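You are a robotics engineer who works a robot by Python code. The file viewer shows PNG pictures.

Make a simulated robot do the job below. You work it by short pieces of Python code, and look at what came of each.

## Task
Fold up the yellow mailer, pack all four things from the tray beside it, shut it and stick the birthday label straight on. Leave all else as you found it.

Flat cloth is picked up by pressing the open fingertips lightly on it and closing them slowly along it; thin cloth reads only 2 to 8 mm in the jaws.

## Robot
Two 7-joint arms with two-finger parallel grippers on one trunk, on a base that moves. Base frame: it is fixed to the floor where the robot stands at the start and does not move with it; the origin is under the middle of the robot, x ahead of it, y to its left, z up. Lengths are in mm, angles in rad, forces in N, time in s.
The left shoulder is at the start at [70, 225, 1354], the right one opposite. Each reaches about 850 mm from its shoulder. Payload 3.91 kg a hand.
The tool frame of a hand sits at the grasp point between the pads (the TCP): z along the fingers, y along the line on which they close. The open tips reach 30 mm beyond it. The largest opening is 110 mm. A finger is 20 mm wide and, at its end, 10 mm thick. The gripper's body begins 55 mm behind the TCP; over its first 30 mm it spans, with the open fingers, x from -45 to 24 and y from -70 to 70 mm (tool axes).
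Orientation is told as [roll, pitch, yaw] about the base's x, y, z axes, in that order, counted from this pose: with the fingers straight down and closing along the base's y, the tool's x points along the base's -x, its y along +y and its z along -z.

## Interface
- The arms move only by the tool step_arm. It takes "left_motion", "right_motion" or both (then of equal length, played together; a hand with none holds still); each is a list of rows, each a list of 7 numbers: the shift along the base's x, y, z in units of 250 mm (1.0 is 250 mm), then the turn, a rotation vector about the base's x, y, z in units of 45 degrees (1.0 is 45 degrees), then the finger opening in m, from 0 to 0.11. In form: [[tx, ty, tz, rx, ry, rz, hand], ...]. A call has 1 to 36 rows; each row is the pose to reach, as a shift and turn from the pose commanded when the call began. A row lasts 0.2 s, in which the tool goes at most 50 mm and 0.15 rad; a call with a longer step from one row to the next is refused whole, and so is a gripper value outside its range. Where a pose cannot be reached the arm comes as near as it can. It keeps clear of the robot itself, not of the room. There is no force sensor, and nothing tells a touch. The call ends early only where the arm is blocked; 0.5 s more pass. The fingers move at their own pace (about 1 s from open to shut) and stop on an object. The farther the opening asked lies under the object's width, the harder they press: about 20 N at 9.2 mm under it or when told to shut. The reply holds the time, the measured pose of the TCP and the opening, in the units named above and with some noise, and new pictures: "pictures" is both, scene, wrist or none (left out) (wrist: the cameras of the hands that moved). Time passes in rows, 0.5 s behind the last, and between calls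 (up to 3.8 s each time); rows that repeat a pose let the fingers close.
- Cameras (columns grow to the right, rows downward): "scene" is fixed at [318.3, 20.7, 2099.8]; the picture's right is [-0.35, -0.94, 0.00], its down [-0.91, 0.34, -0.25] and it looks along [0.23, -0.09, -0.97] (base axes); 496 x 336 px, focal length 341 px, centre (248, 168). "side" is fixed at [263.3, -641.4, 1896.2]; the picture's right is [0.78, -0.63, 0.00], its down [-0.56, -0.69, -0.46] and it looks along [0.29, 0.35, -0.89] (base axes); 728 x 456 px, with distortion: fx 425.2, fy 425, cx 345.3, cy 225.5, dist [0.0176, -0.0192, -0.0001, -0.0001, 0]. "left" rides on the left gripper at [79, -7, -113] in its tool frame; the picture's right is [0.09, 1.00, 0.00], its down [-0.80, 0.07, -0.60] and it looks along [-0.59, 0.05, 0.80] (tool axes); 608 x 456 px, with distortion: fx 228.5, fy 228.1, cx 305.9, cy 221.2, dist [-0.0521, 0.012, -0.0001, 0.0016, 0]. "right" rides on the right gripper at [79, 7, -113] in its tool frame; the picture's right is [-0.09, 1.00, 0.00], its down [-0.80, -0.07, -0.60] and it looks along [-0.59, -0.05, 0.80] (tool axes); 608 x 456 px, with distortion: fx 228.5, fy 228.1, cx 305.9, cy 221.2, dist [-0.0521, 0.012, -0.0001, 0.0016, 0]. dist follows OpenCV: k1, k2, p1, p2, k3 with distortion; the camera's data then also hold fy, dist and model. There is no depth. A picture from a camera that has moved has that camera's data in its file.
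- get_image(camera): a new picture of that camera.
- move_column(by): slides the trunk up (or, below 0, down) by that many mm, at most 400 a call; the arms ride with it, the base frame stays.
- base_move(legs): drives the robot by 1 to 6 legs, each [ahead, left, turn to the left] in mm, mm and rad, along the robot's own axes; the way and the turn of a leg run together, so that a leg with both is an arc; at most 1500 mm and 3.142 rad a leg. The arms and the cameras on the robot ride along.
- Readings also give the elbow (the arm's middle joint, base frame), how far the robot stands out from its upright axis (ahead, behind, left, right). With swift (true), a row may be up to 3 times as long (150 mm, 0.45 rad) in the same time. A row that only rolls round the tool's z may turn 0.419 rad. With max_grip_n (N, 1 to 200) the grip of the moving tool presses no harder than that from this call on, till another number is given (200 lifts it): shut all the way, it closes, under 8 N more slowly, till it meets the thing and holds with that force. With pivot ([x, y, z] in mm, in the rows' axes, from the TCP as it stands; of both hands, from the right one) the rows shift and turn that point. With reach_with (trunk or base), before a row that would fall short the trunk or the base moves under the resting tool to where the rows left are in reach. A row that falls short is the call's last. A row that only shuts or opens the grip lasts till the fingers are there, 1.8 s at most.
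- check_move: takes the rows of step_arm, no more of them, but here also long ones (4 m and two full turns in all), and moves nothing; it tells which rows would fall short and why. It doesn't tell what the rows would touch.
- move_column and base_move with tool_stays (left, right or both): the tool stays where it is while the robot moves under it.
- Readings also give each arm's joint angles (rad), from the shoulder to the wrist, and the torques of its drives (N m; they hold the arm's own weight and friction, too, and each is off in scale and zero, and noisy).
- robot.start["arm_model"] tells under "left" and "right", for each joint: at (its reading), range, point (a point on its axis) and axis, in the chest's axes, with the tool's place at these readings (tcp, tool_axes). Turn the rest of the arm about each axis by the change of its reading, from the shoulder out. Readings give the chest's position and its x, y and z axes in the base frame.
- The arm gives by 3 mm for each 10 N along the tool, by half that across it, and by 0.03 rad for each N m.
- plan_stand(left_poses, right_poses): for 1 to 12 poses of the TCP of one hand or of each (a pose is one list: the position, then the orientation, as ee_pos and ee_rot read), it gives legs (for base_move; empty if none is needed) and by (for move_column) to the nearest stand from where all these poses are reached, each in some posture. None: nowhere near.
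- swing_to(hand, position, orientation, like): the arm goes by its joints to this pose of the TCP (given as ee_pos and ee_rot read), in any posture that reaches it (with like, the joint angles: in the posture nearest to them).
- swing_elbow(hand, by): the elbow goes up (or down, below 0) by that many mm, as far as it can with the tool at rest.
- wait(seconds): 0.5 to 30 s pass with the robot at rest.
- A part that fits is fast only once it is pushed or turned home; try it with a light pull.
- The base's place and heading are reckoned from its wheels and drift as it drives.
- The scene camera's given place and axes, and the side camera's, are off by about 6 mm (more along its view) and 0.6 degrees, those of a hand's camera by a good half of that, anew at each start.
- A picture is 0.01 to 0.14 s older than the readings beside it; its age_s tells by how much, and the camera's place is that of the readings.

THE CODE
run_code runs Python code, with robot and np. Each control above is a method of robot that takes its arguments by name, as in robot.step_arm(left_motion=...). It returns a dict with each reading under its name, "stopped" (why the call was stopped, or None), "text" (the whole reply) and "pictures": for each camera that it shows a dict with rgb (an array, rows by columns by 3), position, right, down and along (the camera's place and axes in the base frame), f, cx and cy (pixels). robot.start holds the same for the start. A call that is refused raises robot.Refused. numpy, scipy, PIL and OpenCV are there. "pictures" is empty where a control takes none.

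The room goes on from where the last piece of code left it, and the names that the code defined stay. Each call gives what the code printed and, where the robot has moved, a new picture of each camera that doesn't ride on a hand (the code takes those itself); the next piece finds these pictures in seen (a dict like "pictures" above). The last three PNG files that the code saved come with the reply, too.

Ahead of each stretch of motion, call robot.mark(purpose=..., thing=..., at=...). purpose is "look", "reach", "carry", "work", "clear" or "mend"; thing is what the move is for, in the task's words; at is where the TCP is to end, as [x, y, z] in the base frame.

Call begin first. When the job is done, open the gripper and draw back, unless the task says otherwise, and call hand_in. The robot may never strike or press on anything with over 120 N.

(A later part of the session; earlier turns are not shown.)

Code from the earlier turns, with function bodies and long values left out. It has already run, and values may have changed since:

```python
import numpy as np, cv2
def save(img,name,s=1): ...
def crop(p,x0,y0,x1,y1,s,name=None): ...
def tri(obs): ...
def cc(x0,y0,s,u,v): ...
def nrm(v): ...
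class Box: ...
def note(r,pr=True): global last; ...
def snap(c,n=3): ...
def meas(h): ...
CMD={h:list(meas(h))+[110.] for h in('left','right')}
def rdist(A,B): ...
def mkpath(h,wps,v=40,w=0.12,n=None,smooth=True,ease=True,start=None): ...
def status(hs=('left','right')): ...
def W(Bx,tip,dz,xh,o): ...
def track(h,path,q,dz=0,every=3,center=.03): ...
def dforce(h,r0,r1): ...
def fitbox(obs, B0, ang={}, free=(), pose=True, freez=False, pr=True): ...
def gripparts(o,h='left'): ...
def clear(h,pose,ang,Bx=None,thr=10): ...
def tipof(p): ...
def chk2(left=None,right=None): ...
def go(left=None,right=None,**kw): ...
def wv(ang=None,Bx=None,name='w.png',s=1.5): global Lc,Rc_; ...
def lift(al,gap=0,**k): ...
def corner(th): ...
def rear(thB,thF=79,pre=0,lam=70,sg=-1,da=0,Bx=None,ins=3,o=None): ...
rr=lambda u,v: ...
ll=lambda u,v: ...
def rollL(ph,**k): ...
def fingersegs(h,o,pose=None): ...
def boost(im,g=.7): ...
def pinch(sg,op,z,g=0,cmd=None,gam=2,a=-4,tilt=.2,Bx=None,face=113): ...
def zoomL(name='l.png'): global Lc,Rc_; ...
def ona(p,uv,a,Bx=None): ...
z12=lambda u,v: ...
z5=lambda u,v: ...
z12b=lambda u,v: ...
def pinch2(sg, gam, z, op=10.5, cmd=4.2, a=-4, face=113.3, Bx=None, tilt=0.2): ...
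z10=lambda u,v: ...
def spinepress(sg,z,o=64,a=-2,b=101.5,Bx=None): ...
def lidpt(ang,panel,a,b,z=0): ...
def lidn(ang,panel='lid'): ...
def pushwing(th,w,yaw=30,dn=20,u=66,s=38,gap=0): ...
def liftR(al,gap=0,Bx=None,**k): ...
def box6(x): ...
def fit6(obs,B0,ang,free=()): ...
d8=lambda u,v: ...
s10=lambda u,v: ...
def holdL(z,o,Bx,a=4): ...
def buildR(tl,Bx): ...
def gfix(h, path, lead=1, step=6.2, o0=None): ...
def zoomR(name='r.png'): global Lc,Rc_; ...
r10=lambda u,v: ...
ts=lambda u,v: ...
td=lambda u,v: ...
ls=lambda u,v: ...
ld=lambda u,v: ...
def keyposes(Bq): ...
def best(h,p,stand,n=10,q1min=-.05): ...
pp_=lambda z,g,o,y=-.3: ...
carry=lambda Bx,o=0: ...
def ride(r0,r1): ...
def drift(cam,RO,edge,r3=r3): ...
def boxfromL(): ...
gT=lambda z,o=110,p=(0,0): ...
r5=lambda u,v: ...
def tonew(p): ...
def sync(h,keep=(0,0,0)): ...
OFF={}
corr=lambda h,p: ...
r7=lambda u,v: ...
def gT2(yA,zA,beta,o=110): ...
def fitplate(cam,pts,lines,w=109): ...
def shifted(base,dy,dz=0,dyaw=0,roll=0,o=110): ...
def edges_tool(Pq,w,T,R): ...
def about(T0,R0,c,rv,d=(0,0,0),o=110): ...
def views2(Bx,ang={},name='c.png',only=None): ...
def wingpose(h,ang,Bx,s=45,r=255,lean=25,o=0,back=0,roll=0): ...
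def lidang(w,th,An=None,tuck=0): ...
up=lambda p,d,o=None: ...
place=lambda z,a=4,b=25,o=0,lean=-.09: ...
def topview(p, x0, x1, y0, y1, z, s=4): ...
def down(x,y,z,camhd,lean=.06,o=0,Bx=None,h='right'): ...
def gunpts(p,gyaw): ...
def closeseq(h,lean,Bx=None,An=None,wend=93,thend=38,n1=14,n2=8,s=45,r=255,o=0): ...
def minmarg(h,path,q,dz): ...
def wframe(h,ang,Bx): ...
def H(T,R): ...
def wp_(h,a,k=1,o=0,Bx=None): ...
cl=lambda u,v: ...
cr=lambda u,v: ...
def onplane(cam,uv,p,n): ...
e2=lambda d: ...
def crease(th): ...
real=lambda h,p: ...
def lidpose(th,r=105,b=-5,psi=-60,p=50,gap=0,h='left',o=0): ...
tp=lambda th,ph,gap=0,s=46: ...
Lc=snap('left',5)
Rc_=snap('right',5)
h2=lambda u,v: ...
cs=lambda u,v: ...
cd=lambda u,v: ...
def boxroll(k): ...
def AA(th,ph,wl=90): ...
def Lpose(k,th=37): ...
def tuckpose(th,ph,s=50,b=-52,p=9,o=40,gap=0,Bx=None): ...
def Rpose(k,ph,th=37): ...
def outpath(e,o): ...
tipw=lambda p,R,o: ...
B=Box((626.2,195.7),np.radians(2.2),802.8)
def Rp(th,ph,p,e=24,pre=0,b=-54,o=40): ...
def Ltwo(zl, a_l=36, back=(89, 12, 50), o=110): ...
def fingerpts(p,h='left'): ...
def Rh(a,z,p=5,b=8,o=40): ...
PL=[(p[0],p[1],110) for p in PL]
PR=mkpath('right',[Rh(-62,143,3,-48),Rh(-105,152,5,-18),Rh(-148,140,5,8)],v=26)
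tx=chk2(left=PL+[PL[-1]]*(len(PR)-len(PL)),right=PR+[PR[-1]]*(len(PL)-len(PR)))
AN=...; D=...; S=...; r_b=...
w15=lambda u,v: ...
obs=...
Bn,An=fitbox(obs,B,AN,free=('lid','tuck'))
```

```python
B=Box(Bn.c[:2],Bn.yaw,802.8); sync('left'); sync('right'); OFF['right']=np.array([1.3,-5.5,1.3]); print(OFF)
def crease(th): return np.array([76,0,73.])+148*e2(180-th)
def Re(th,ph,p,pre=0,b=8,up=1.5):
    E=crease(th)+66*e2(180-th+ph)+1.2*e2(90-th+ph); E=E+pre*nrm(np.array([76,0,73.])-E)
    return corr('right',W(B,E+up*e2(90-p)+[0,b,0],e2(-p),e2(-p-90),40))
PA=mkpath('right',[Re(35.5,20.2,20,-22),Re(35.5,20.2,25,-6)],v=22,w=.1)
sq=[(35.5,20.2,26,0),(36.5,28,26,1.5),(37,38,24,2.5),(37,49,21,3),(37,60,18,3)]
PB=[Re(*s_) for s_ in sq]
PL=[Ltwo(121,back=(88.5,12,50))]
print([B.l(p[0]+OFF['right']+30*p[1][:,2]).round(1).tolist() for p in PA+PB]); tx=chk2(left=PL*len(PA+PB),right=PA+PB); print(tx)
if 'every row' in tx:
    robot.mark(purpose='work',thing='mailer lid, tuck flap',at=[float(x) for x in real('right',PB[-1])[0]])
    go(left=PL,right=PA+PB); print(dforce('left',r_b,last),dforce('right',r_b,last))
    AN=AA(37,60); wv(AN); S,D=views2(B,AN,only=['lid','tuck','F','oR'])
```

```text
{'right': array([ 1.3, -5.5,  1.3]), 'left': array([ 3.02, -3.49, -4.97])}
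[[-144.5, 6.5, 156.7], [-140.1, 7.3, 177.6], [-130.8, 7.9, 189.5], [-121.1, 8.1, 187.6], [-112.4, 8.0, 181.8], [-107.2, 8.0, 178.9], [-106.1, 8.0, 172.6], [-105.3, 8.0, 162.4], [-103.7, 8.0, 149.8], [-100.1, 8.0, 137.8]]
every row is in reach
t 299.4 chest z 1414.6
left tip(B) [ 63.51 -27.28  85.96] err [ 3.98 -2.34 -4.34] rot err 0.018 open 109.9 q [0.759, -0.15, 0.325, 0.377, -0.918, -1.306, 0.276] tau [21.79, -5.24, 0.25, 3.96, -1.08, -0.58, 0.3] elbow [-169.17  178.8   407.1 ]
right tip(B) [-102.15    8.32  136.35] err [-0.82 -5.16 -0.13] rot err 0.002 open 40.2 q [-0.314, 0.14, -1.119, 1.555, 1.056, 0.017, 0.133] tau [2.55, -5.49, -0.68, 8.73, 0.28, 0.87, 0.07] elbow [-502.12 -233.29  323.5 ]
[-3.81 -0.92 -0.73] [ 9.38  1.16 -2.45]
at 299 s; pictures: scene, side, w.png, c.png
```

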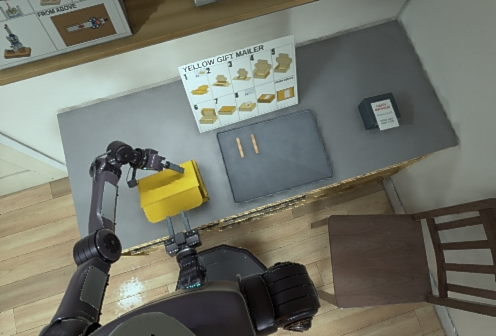

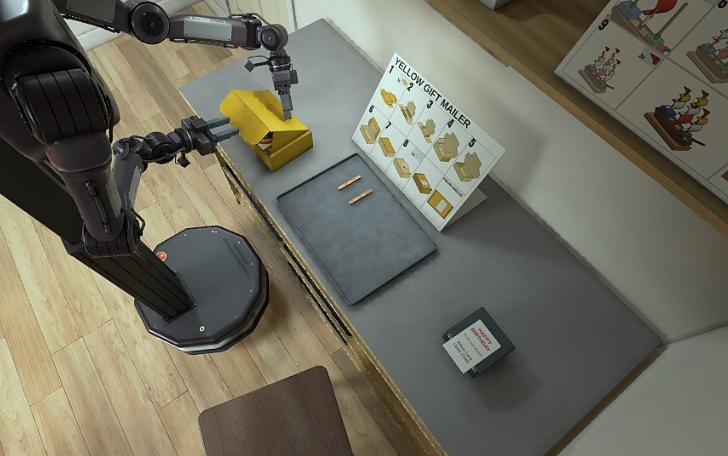

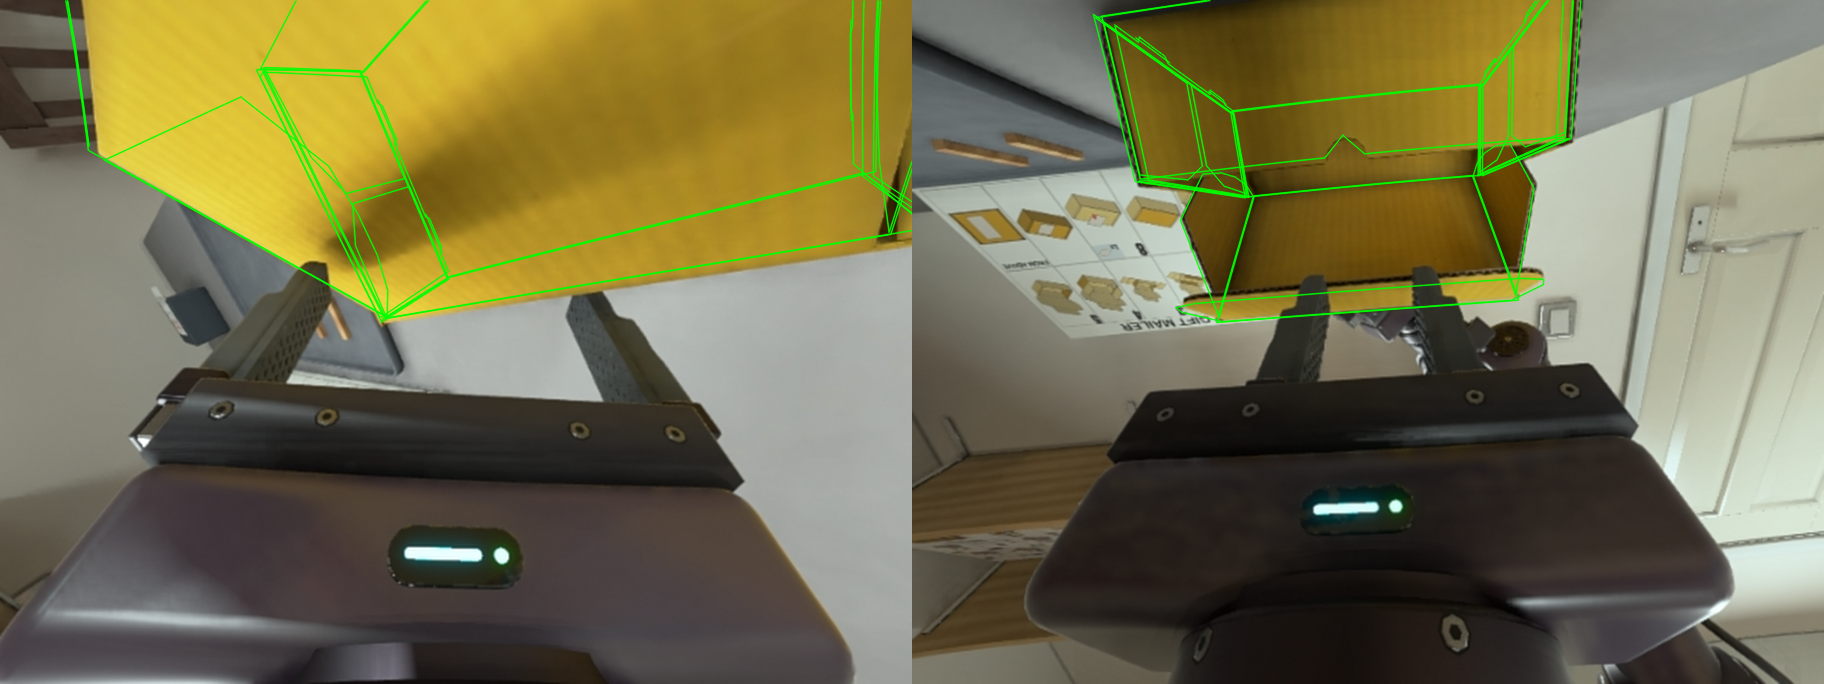

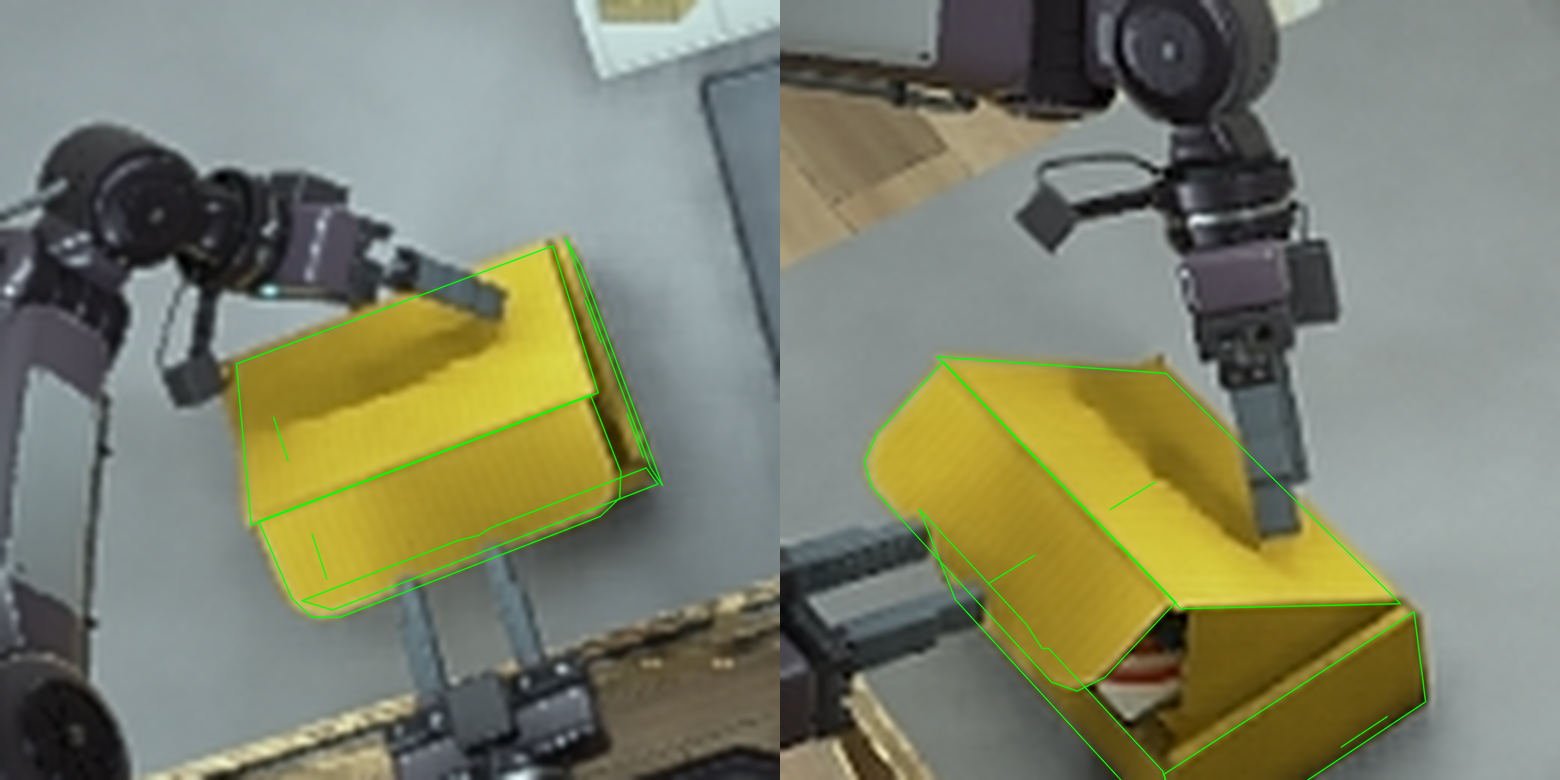

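```python
sq=[(36.5,71,13,3),(36,82,9,3),(35,93,6,3),(34,103,4,3),(33,110,3,3),(32.5,113,3,3)]
PB=[Re(*s_) for s_ in sq]
print([B.l(p[0]+OFF['right']+30*p[1][:,2]).round(1).tolist() for p in PB]); tx=chk2(right=PB); print(tx)
print({k:v for k,v in clear('right',real('right',PB[-1]),AA(32.5,113),thr=40).items() if 'tuck' not in k and 'lid' not in k})
if 'every row' in tx:
    robot.mark(purpose='work',thing='mailer lid, tuck flap',at=[float(x) for x in real('right',PB[-1])[0]])
    go(right=PB); status(['left']); print(dforce('left',r_b,last),dforce('right',r_b,last))
    AN=AA(32.5,113); wv(AN); S,D=views2(B,AN,only=['lid','tuck','F','oR'])
    save(boost(Rc_['rgb'],.6),'b.png',2)
```

```text
[[-94.8, 8.0, 125.2], [-87.3, 8.0, 114.1], [-78.1, 8.0, 103.5], [-68.4, 8.0, 95.6], [-61.1, 8.0, 90.7], [-57.8, 8.0, 88.8]]
every row is in reach
{'fin+:F': 8, 'fin-:F': 8}
t 301.0 chest z 1414.6
right tip(B) [-57.88   8.64  88.19] err [ 1.15 -4.81  0.7 ] rot err 0.004 open 40.1 q [-0.164, -0.091, -0.99, 0.946, 1.068, 0.457, 0.442] tau [3.69, -6.5, -1.0, 7.97, 0.8, 0.49, 0.06] elbow [-450.81 -168.51  318.5 ]
t 301.0 chest z 1414.6
left tip(B) [ 62.   -26.99  85.68] err [ 2.63 -2.11 -4.64] rot err 0.014 open 109.8 q [0.757, -0.152, 0.326, 0.379, -0.92, -1.309, 0.283] tau [22.59, -3.89, 0.31, 3.82, -0.82, -0.36, 0.18] elbow [-169.17  178.8   407.1 ]
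[-1.74 -0.63 -2.27] [ 8.7  -0.92 -1.35]
at 301 s; pictures: scene, side, w.png, c.png, b.png
```

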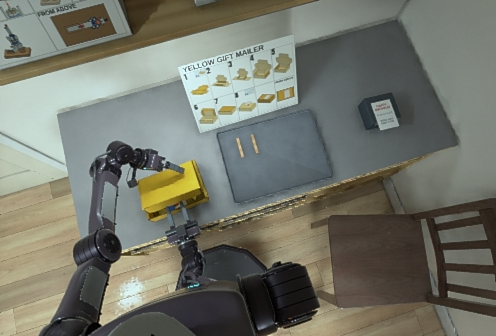

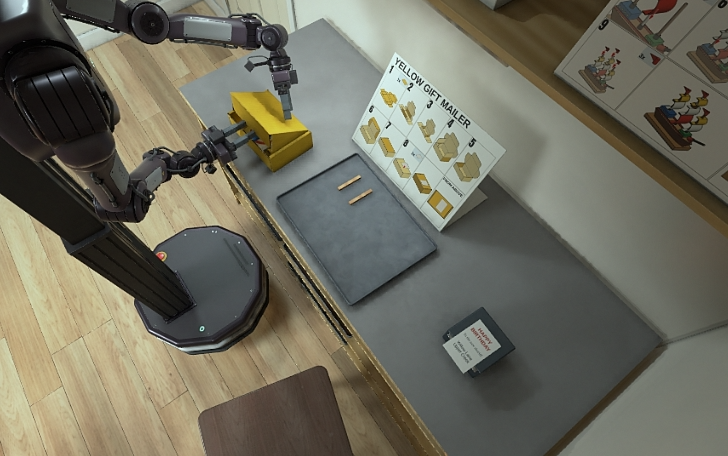

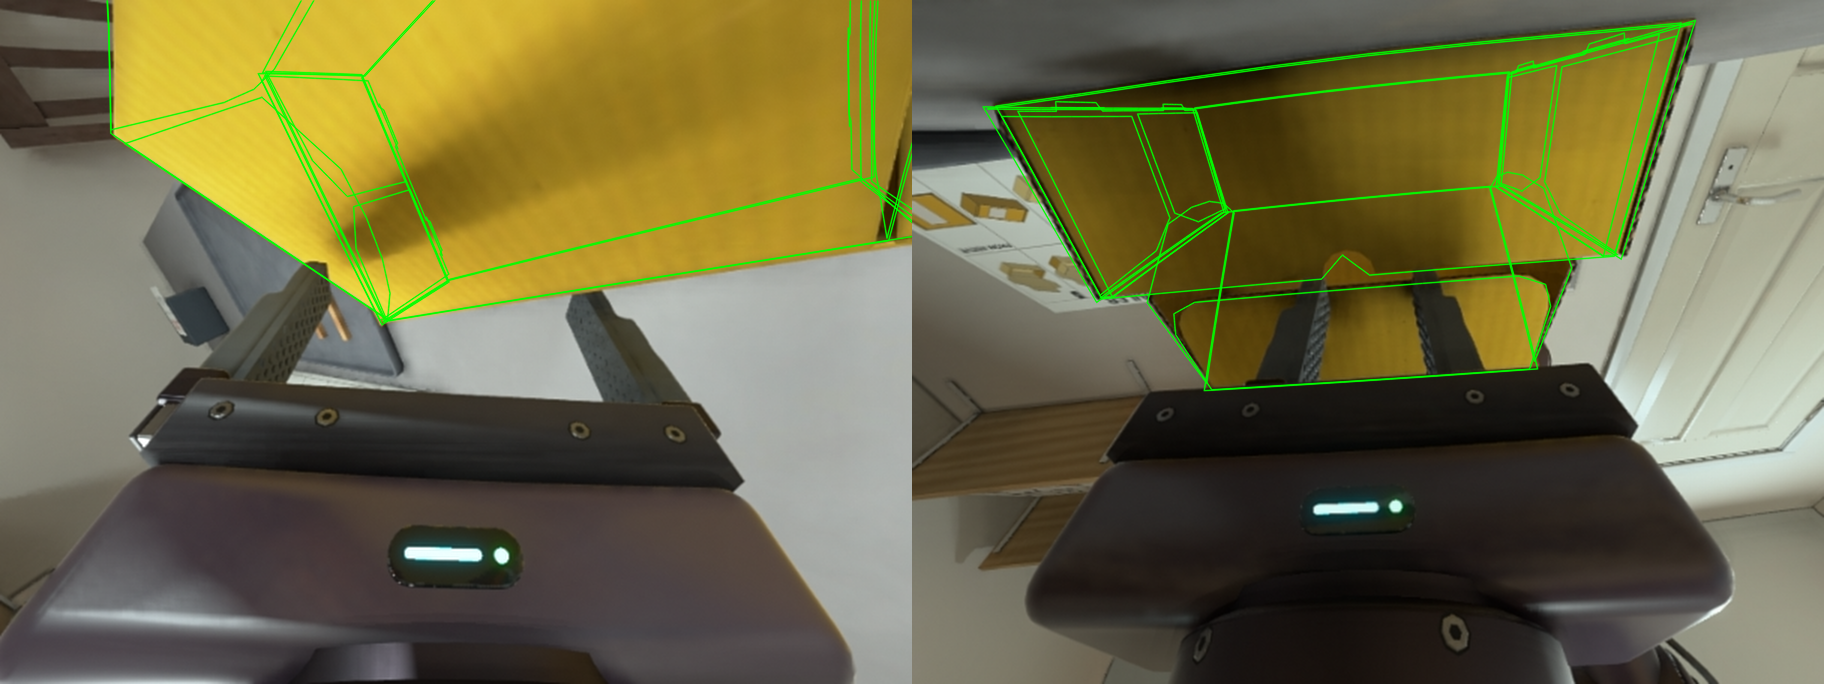

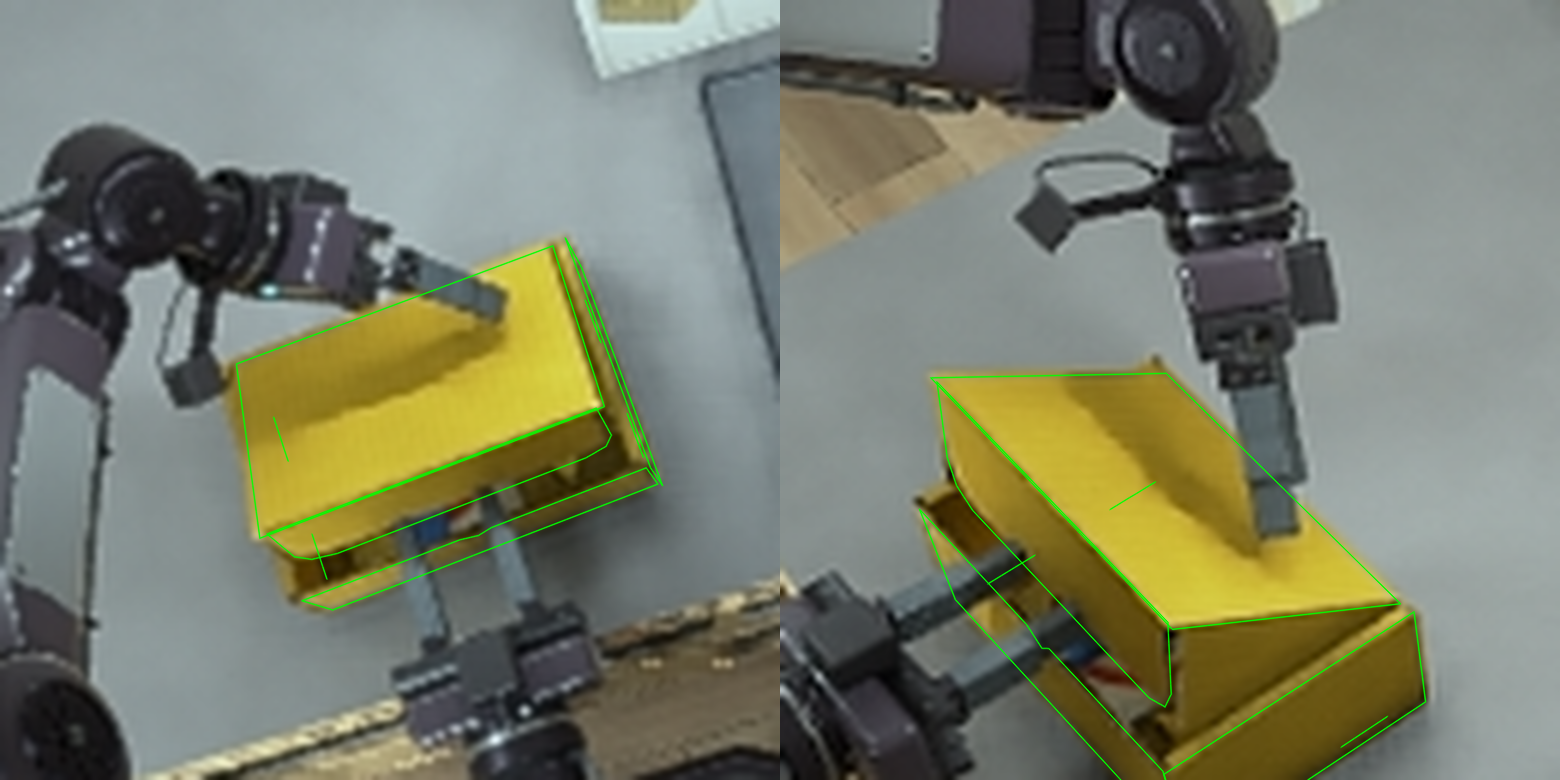

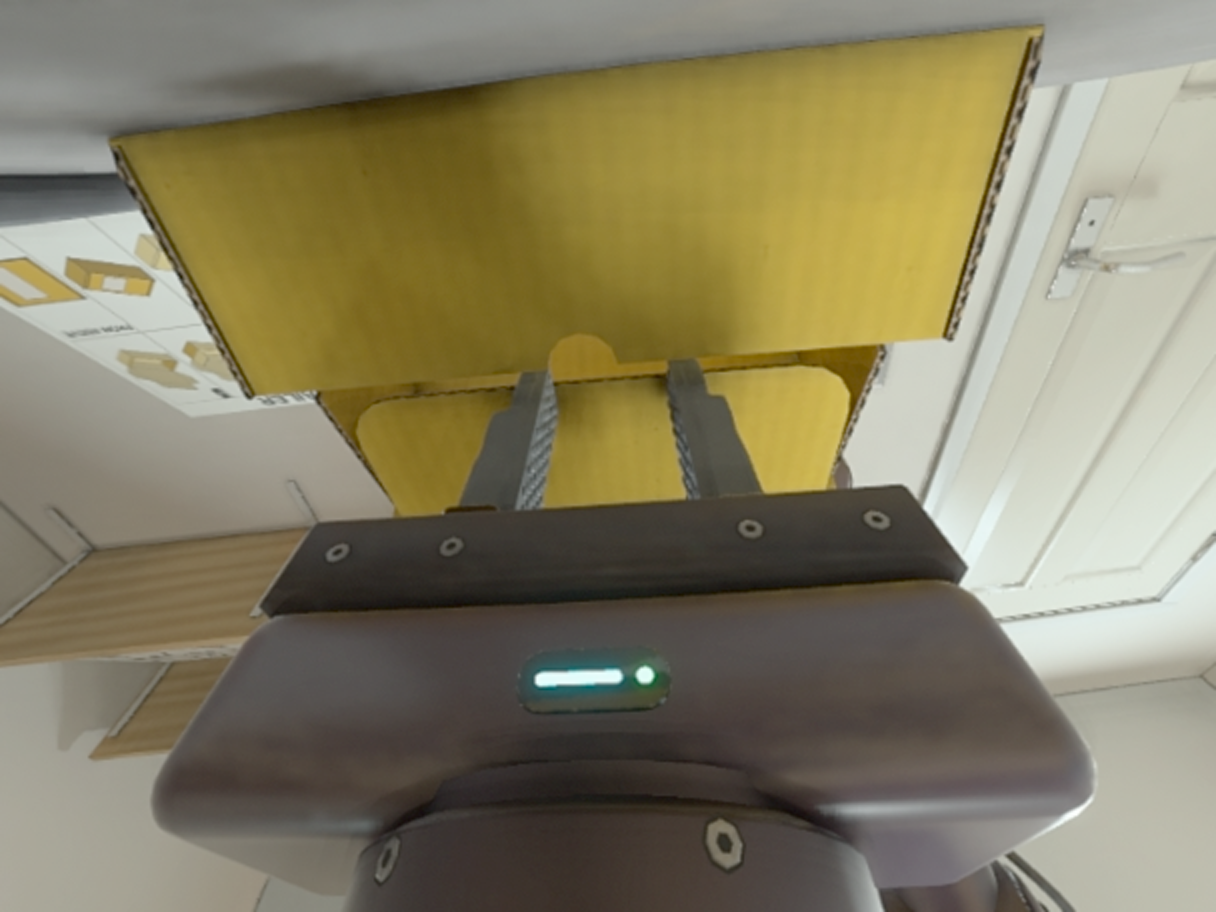

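```python
sync('left')
from scipy.optimize import fsolve
def lidgap(p,th):
    T,R,o=real('left',p); C=np.array([(x,y,30.) for x in(-10,10) for y in(-o/2,-o/2-8)]); X=B.l(T+C@R.T)-[76,0,73]
    d=X@e2(90-th)-2.5; i=d.argmin(); return d[i],X[i]@e2(180-th),X[i][1]
print(lidgap(CMD['left'],32.5))
def Lpress(th,pen=0,r0=60):
    f=lambda x:np.array(lidgap(Ltwo(x[1],a_l=x[0],back=(89.5,12,50)),th)[:2])-[-pen,r0]
    x=fsolve(f,[33,75+50*np.sin(np.radians(th))]); return Ltwo(x[1],a_l=x[0],back=(89.5,12,50))
for th in(32.5,21,0): p=Lpress(th); print(th,lidgap(p,th),clear('left',real('left',p),AA(th,100),thr=12))
ths=[32.5,29.5,26.5,23.5,21]
PL=[Lpress(th,pen) for th,pen in zip(ths,(0,1.5,2.5,3,3))]
TR,RR,_=CMD['right']; PR=[(TR+B.R@[da,0,dz],RR,40) for da,dz in((0,0),(-2,-1),(-4.5,-1.5),(-7,-1.5),(-9,-1.5))]
tx=chk2(left=PL,right=PR); print(tx,[round(rdist(a[1],b[1]),3) for a,b in zip([CMD['left']]+PL,PL)])
if 'every row' in tx:
    robot.mark(purpose='work',thing='mailer lid',at=[float(x) for x in real('left',PL[-1])[0]])
    r_c=last; go(left=PL,right=PR); print(dforce('left',r_c,last),dforce('right',r_c,last))
    AN=AA(21,106); wv(AN); S,D=views2(B,AN,only=['lid','tuck','F','oR'])
```

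```text
(np.float64(10.339473006843253), np.float64(63.53519800562093), np.float64(-59.254662884475174))
32.5 (np.float64(-5.338840480817453e-12), np.float64(60.00000000000734), np.float64(-66.08672515888826)) {'fin+:B': 3, 'fin+:lid': 8, 'fin-:lid': 3}
21 (np.float64(-2.5219826227385056e-12), np.float64(60.000000000005194), np.float64(-68.14257455233077)) {'fin+:B': 3, 'fin+:lid': 7, 'fin-:lid': 3}
0 (np.float64(-3.552713678800501e-15), np.float64(60.00000000000023), np.float64(-73.27895402735643)) {'fin+:B': 3, 'fin+:lid': 5, 'fin-:lid': 3, 'fin-:wR': 11}
every row is in reach [np.float64(0.107), np.float64(0.042), np.float64(0.037), np.float64(0.033), np.float64(0.023)]
t 302.5 chest z 1414.3
left tip(B) [ 58.24 -31.72  76.1 ] err [ 3.44 -0.55 -1.82] rot err 0.010 open 109.7 q [0.63, -0.185, 0.054, 0.637, -0.899, -1.311, 0.4] tau [15.63, -5.32, -1.51, 3.17, -0.5, -0.24, -0.01] elbow [-197.26  164.66  387.9 ]
right tip(B) [-66.21   8.53  86.34] err [ 1.83 -4.76  0.53] rot err 0.011 open 40.1 q [-0.182, -0.096, -0.99, 0.944, 1.079, 0.468, 0.443] tau [3.73, -7.66, -1.88, 9.1, 1.0, 1.23, 0.02] elbow [-457.4  -167.78  318.4 ]
[-0.07 -3.78 -9.81] [-2.01  0.87  3.94]
at 302 s; pictures: scene, side, w.png, c.png
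```

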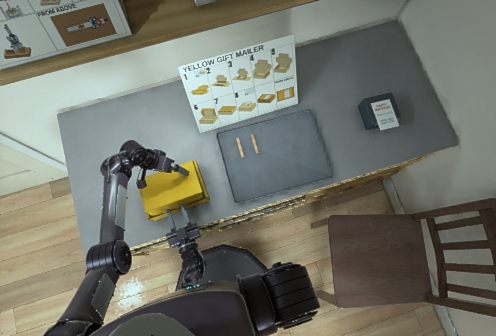

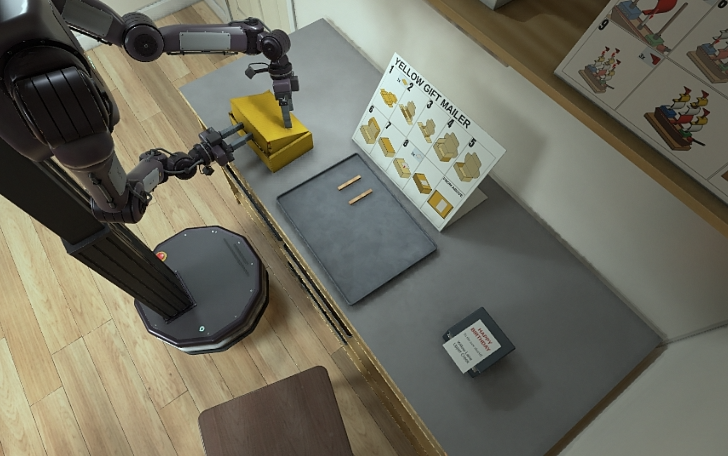

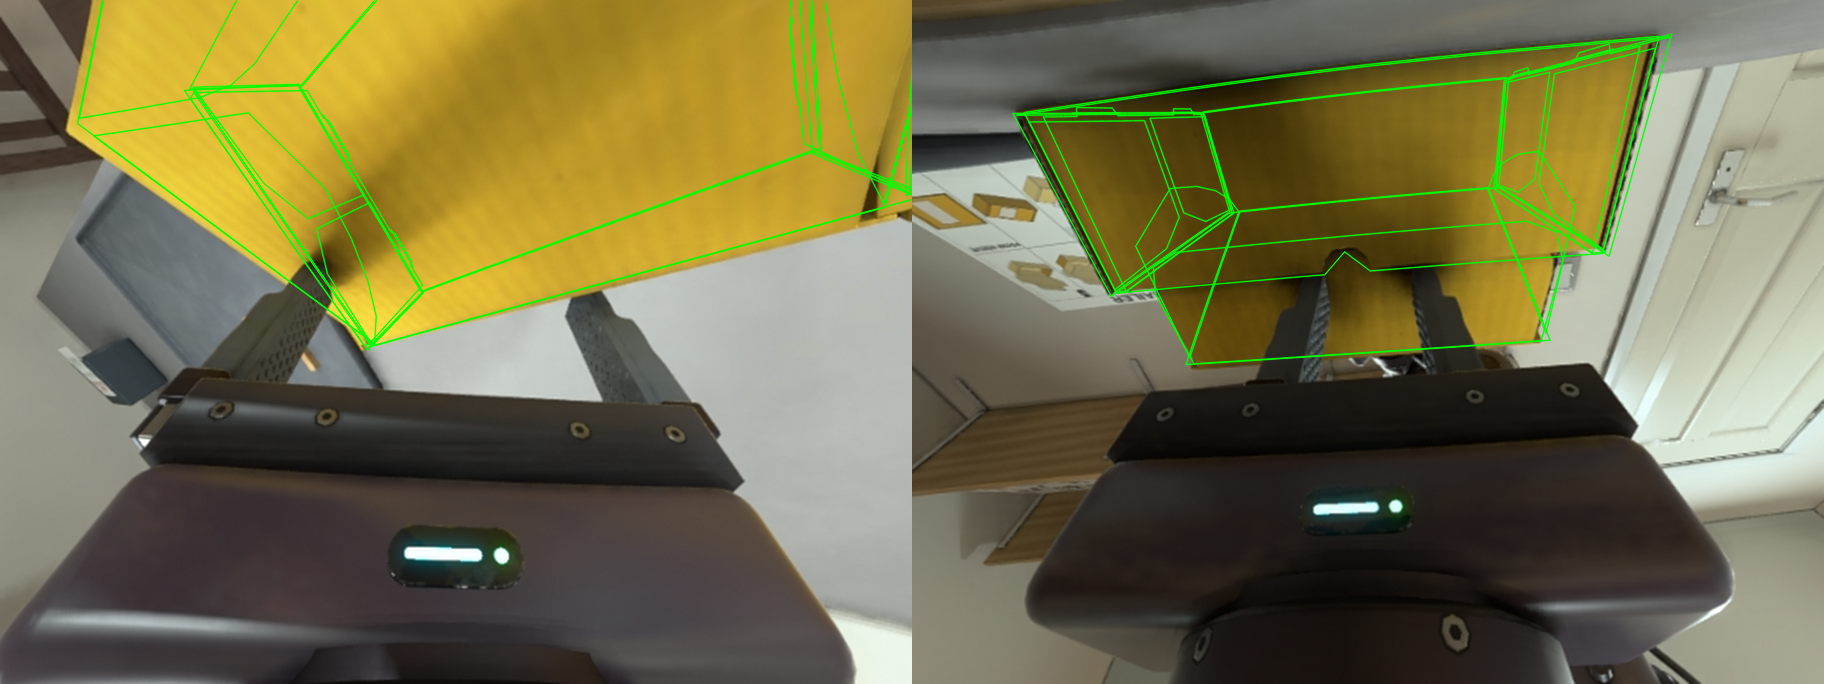

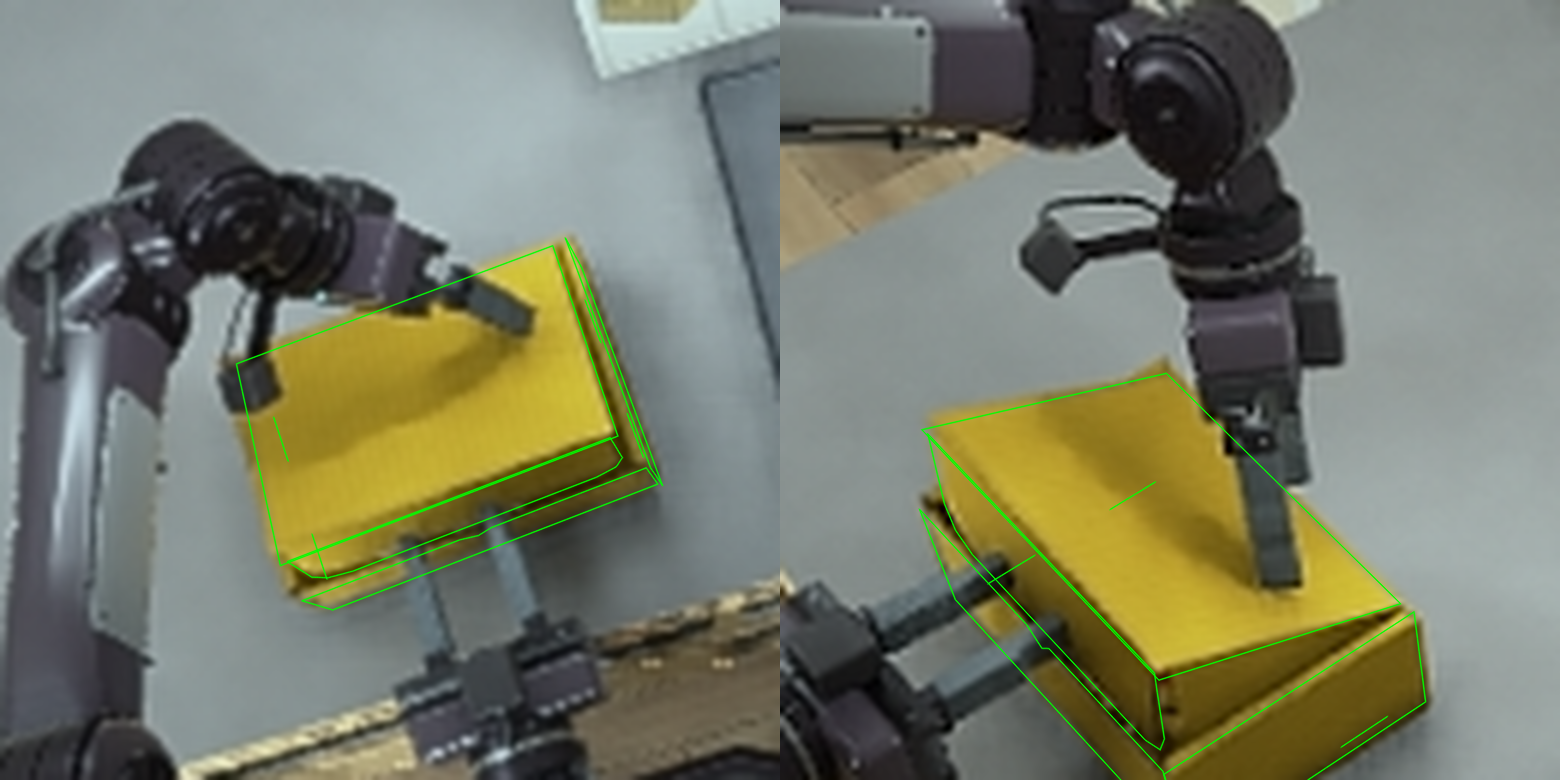

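```python
ths=[18.5,15,11,7,3.5,1,0]
PL=[Lpress(th,pen) for th,pen in zip(ths,(3,3,3,3,3,3,3.5))]
TR,RR,_=CMD['right']; PR=[(TR+B.R@[da,0,dz],RR,40) for da,dz in((-3,0),(-9,0),(-20,3),(-32,8),(-40,14),(-42,18),(-42,18))]
tx=chk2(left=PL,right=PR); print(tx)
if 'every row' in tx:
    robot.mark(purpose='work',thing='mailer lid',at=[float(x) for x in real('left',PL[-1])[0]])
    go(left=PL,right=PR); print(dforce('left',r_c,last))
    AN=AA(0,90); wv(AN); S,D=views2(None)
    save(boost(Rc_['rgb'],.7),'b.png',2)
```

```text
every row is in reach
t 304.3 chest z 1414.3
left tip(B) [ 54.28 -36.31  62.87] err [ 1.81 -2.53 -3.51] rot err 0.015 open 108.9 q [0.553, -0.164, -0.23, 0.78, -0.759, -1.297, 0.466] tau [18.75, -6.21, 0.37, 5.09, -0.26, -0.01, 0.06] elbow [-218.78  168.69  369.7 ]
right tip(B) [-108.7     9.92  104.35] err [ 1.33 -3.45  0.4 ] rot err 0.006 open 40.0 q [-0.281, -0.023, -1.049, 1.101, 1.126, 0.461, 0.394] tau [0.39, -6.73, -2.21, 7.52, 0.87, 0.94, 0.16] elbow [-487.78 -186.37  322.6 ]
[ 2.07 -2.72 -4.24]
at 304 s; pictures: scene, side, w.png, c.png, b.png
```

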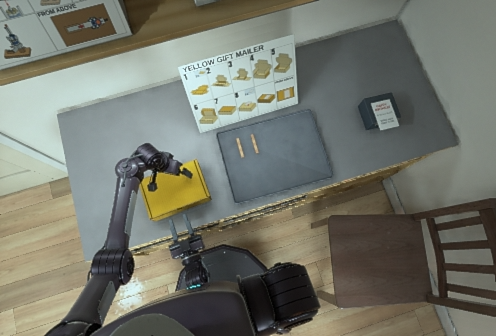

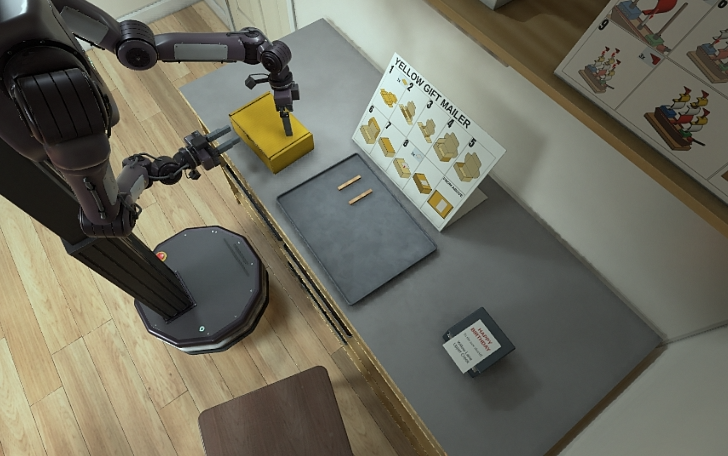

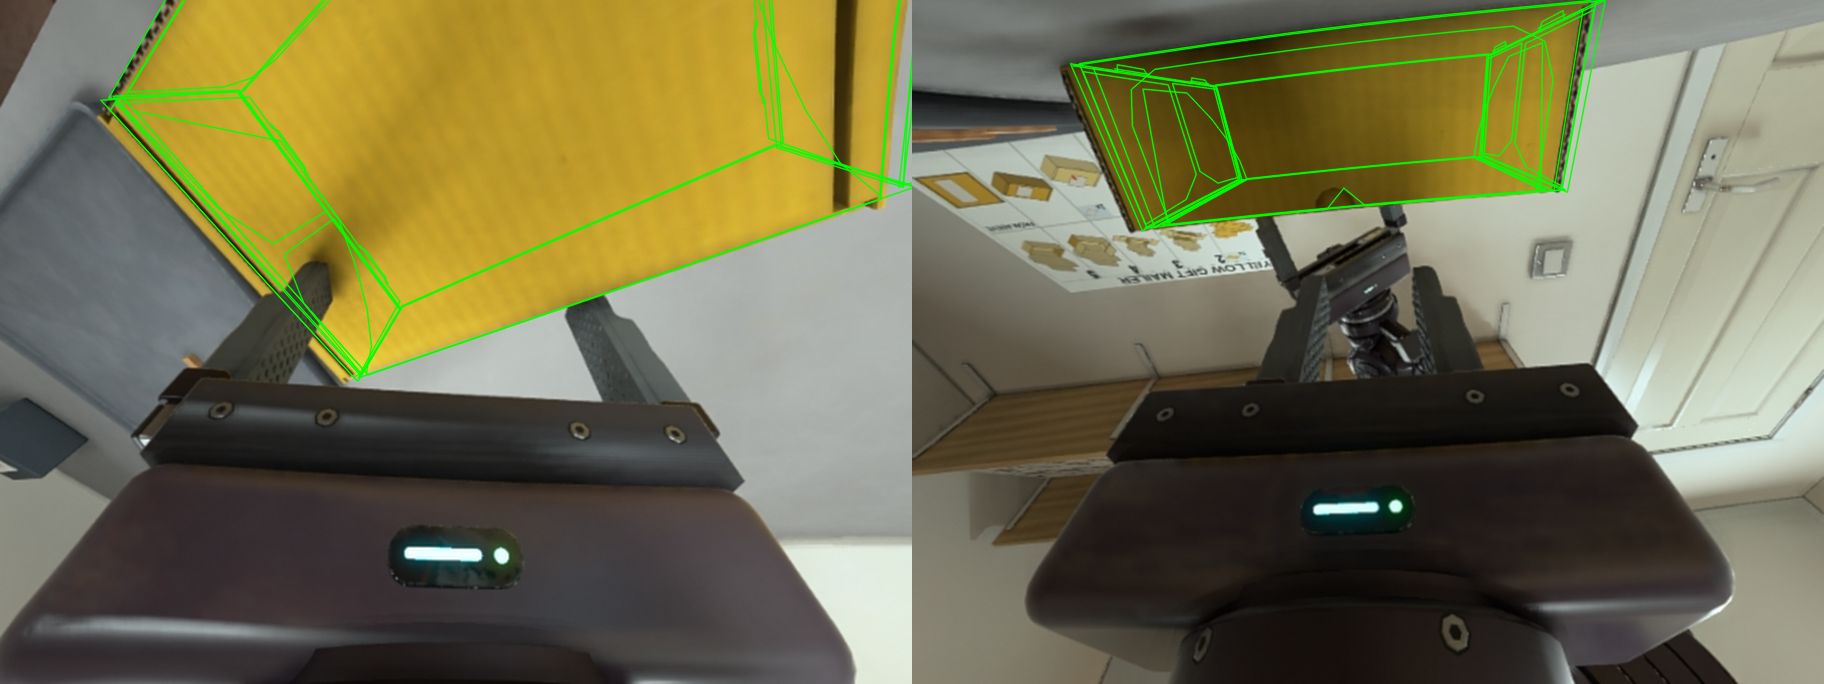

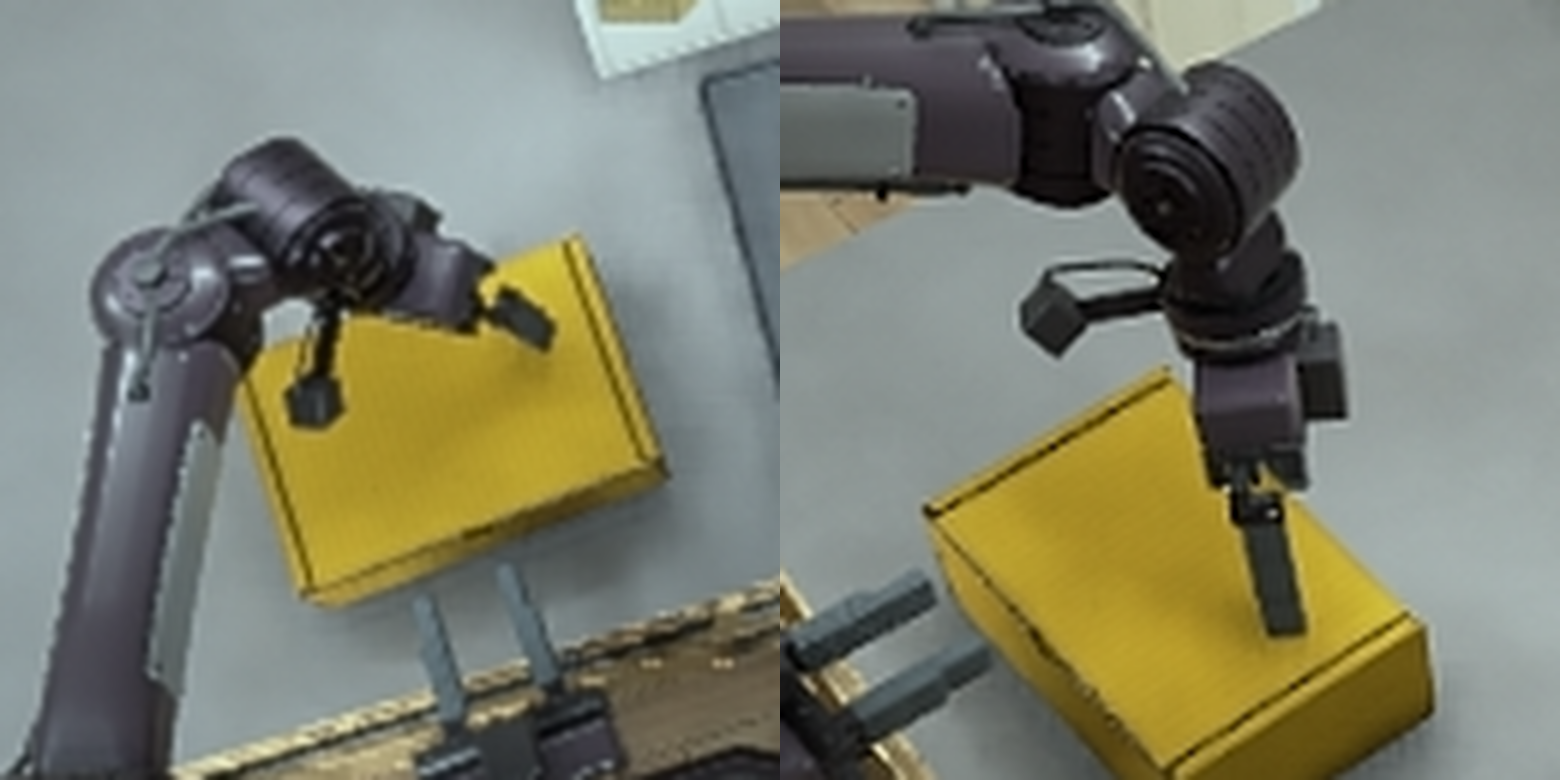

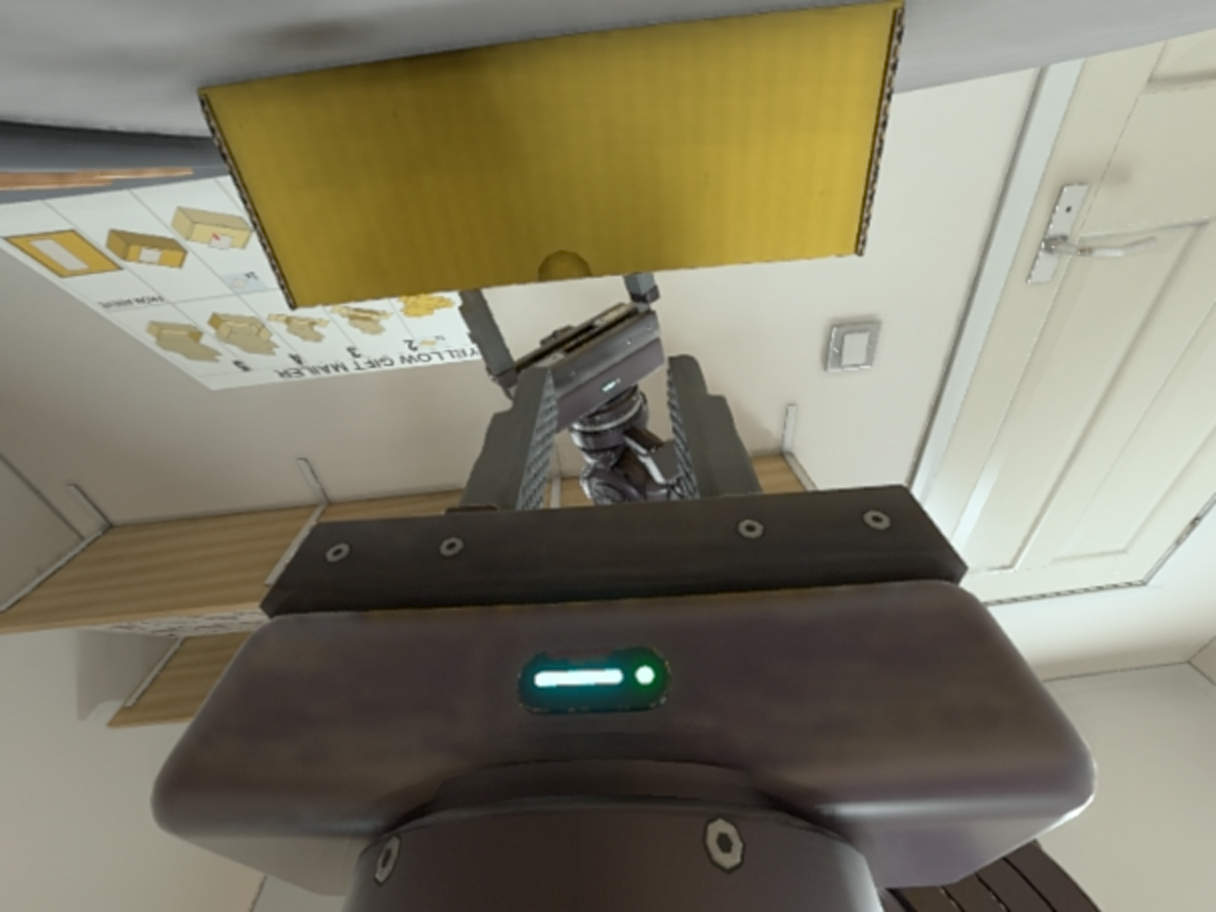

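```python
D=snap('side',10); S=snap('scene',10)
save(np.hstack([crop(boost(D['rgb']),430,295,530,390,9),crop(boost(S['rgb']),345,80,415,146,13)[:855]]),'a.png')
save(crop(boost(D['rgb']),385,140,490,240,10),'b.png')
save(topview(D,520,740,-780,-560,877,4),'c.png')
```

```text
at 304 s; pictures: a.png, b.png, c.png
```

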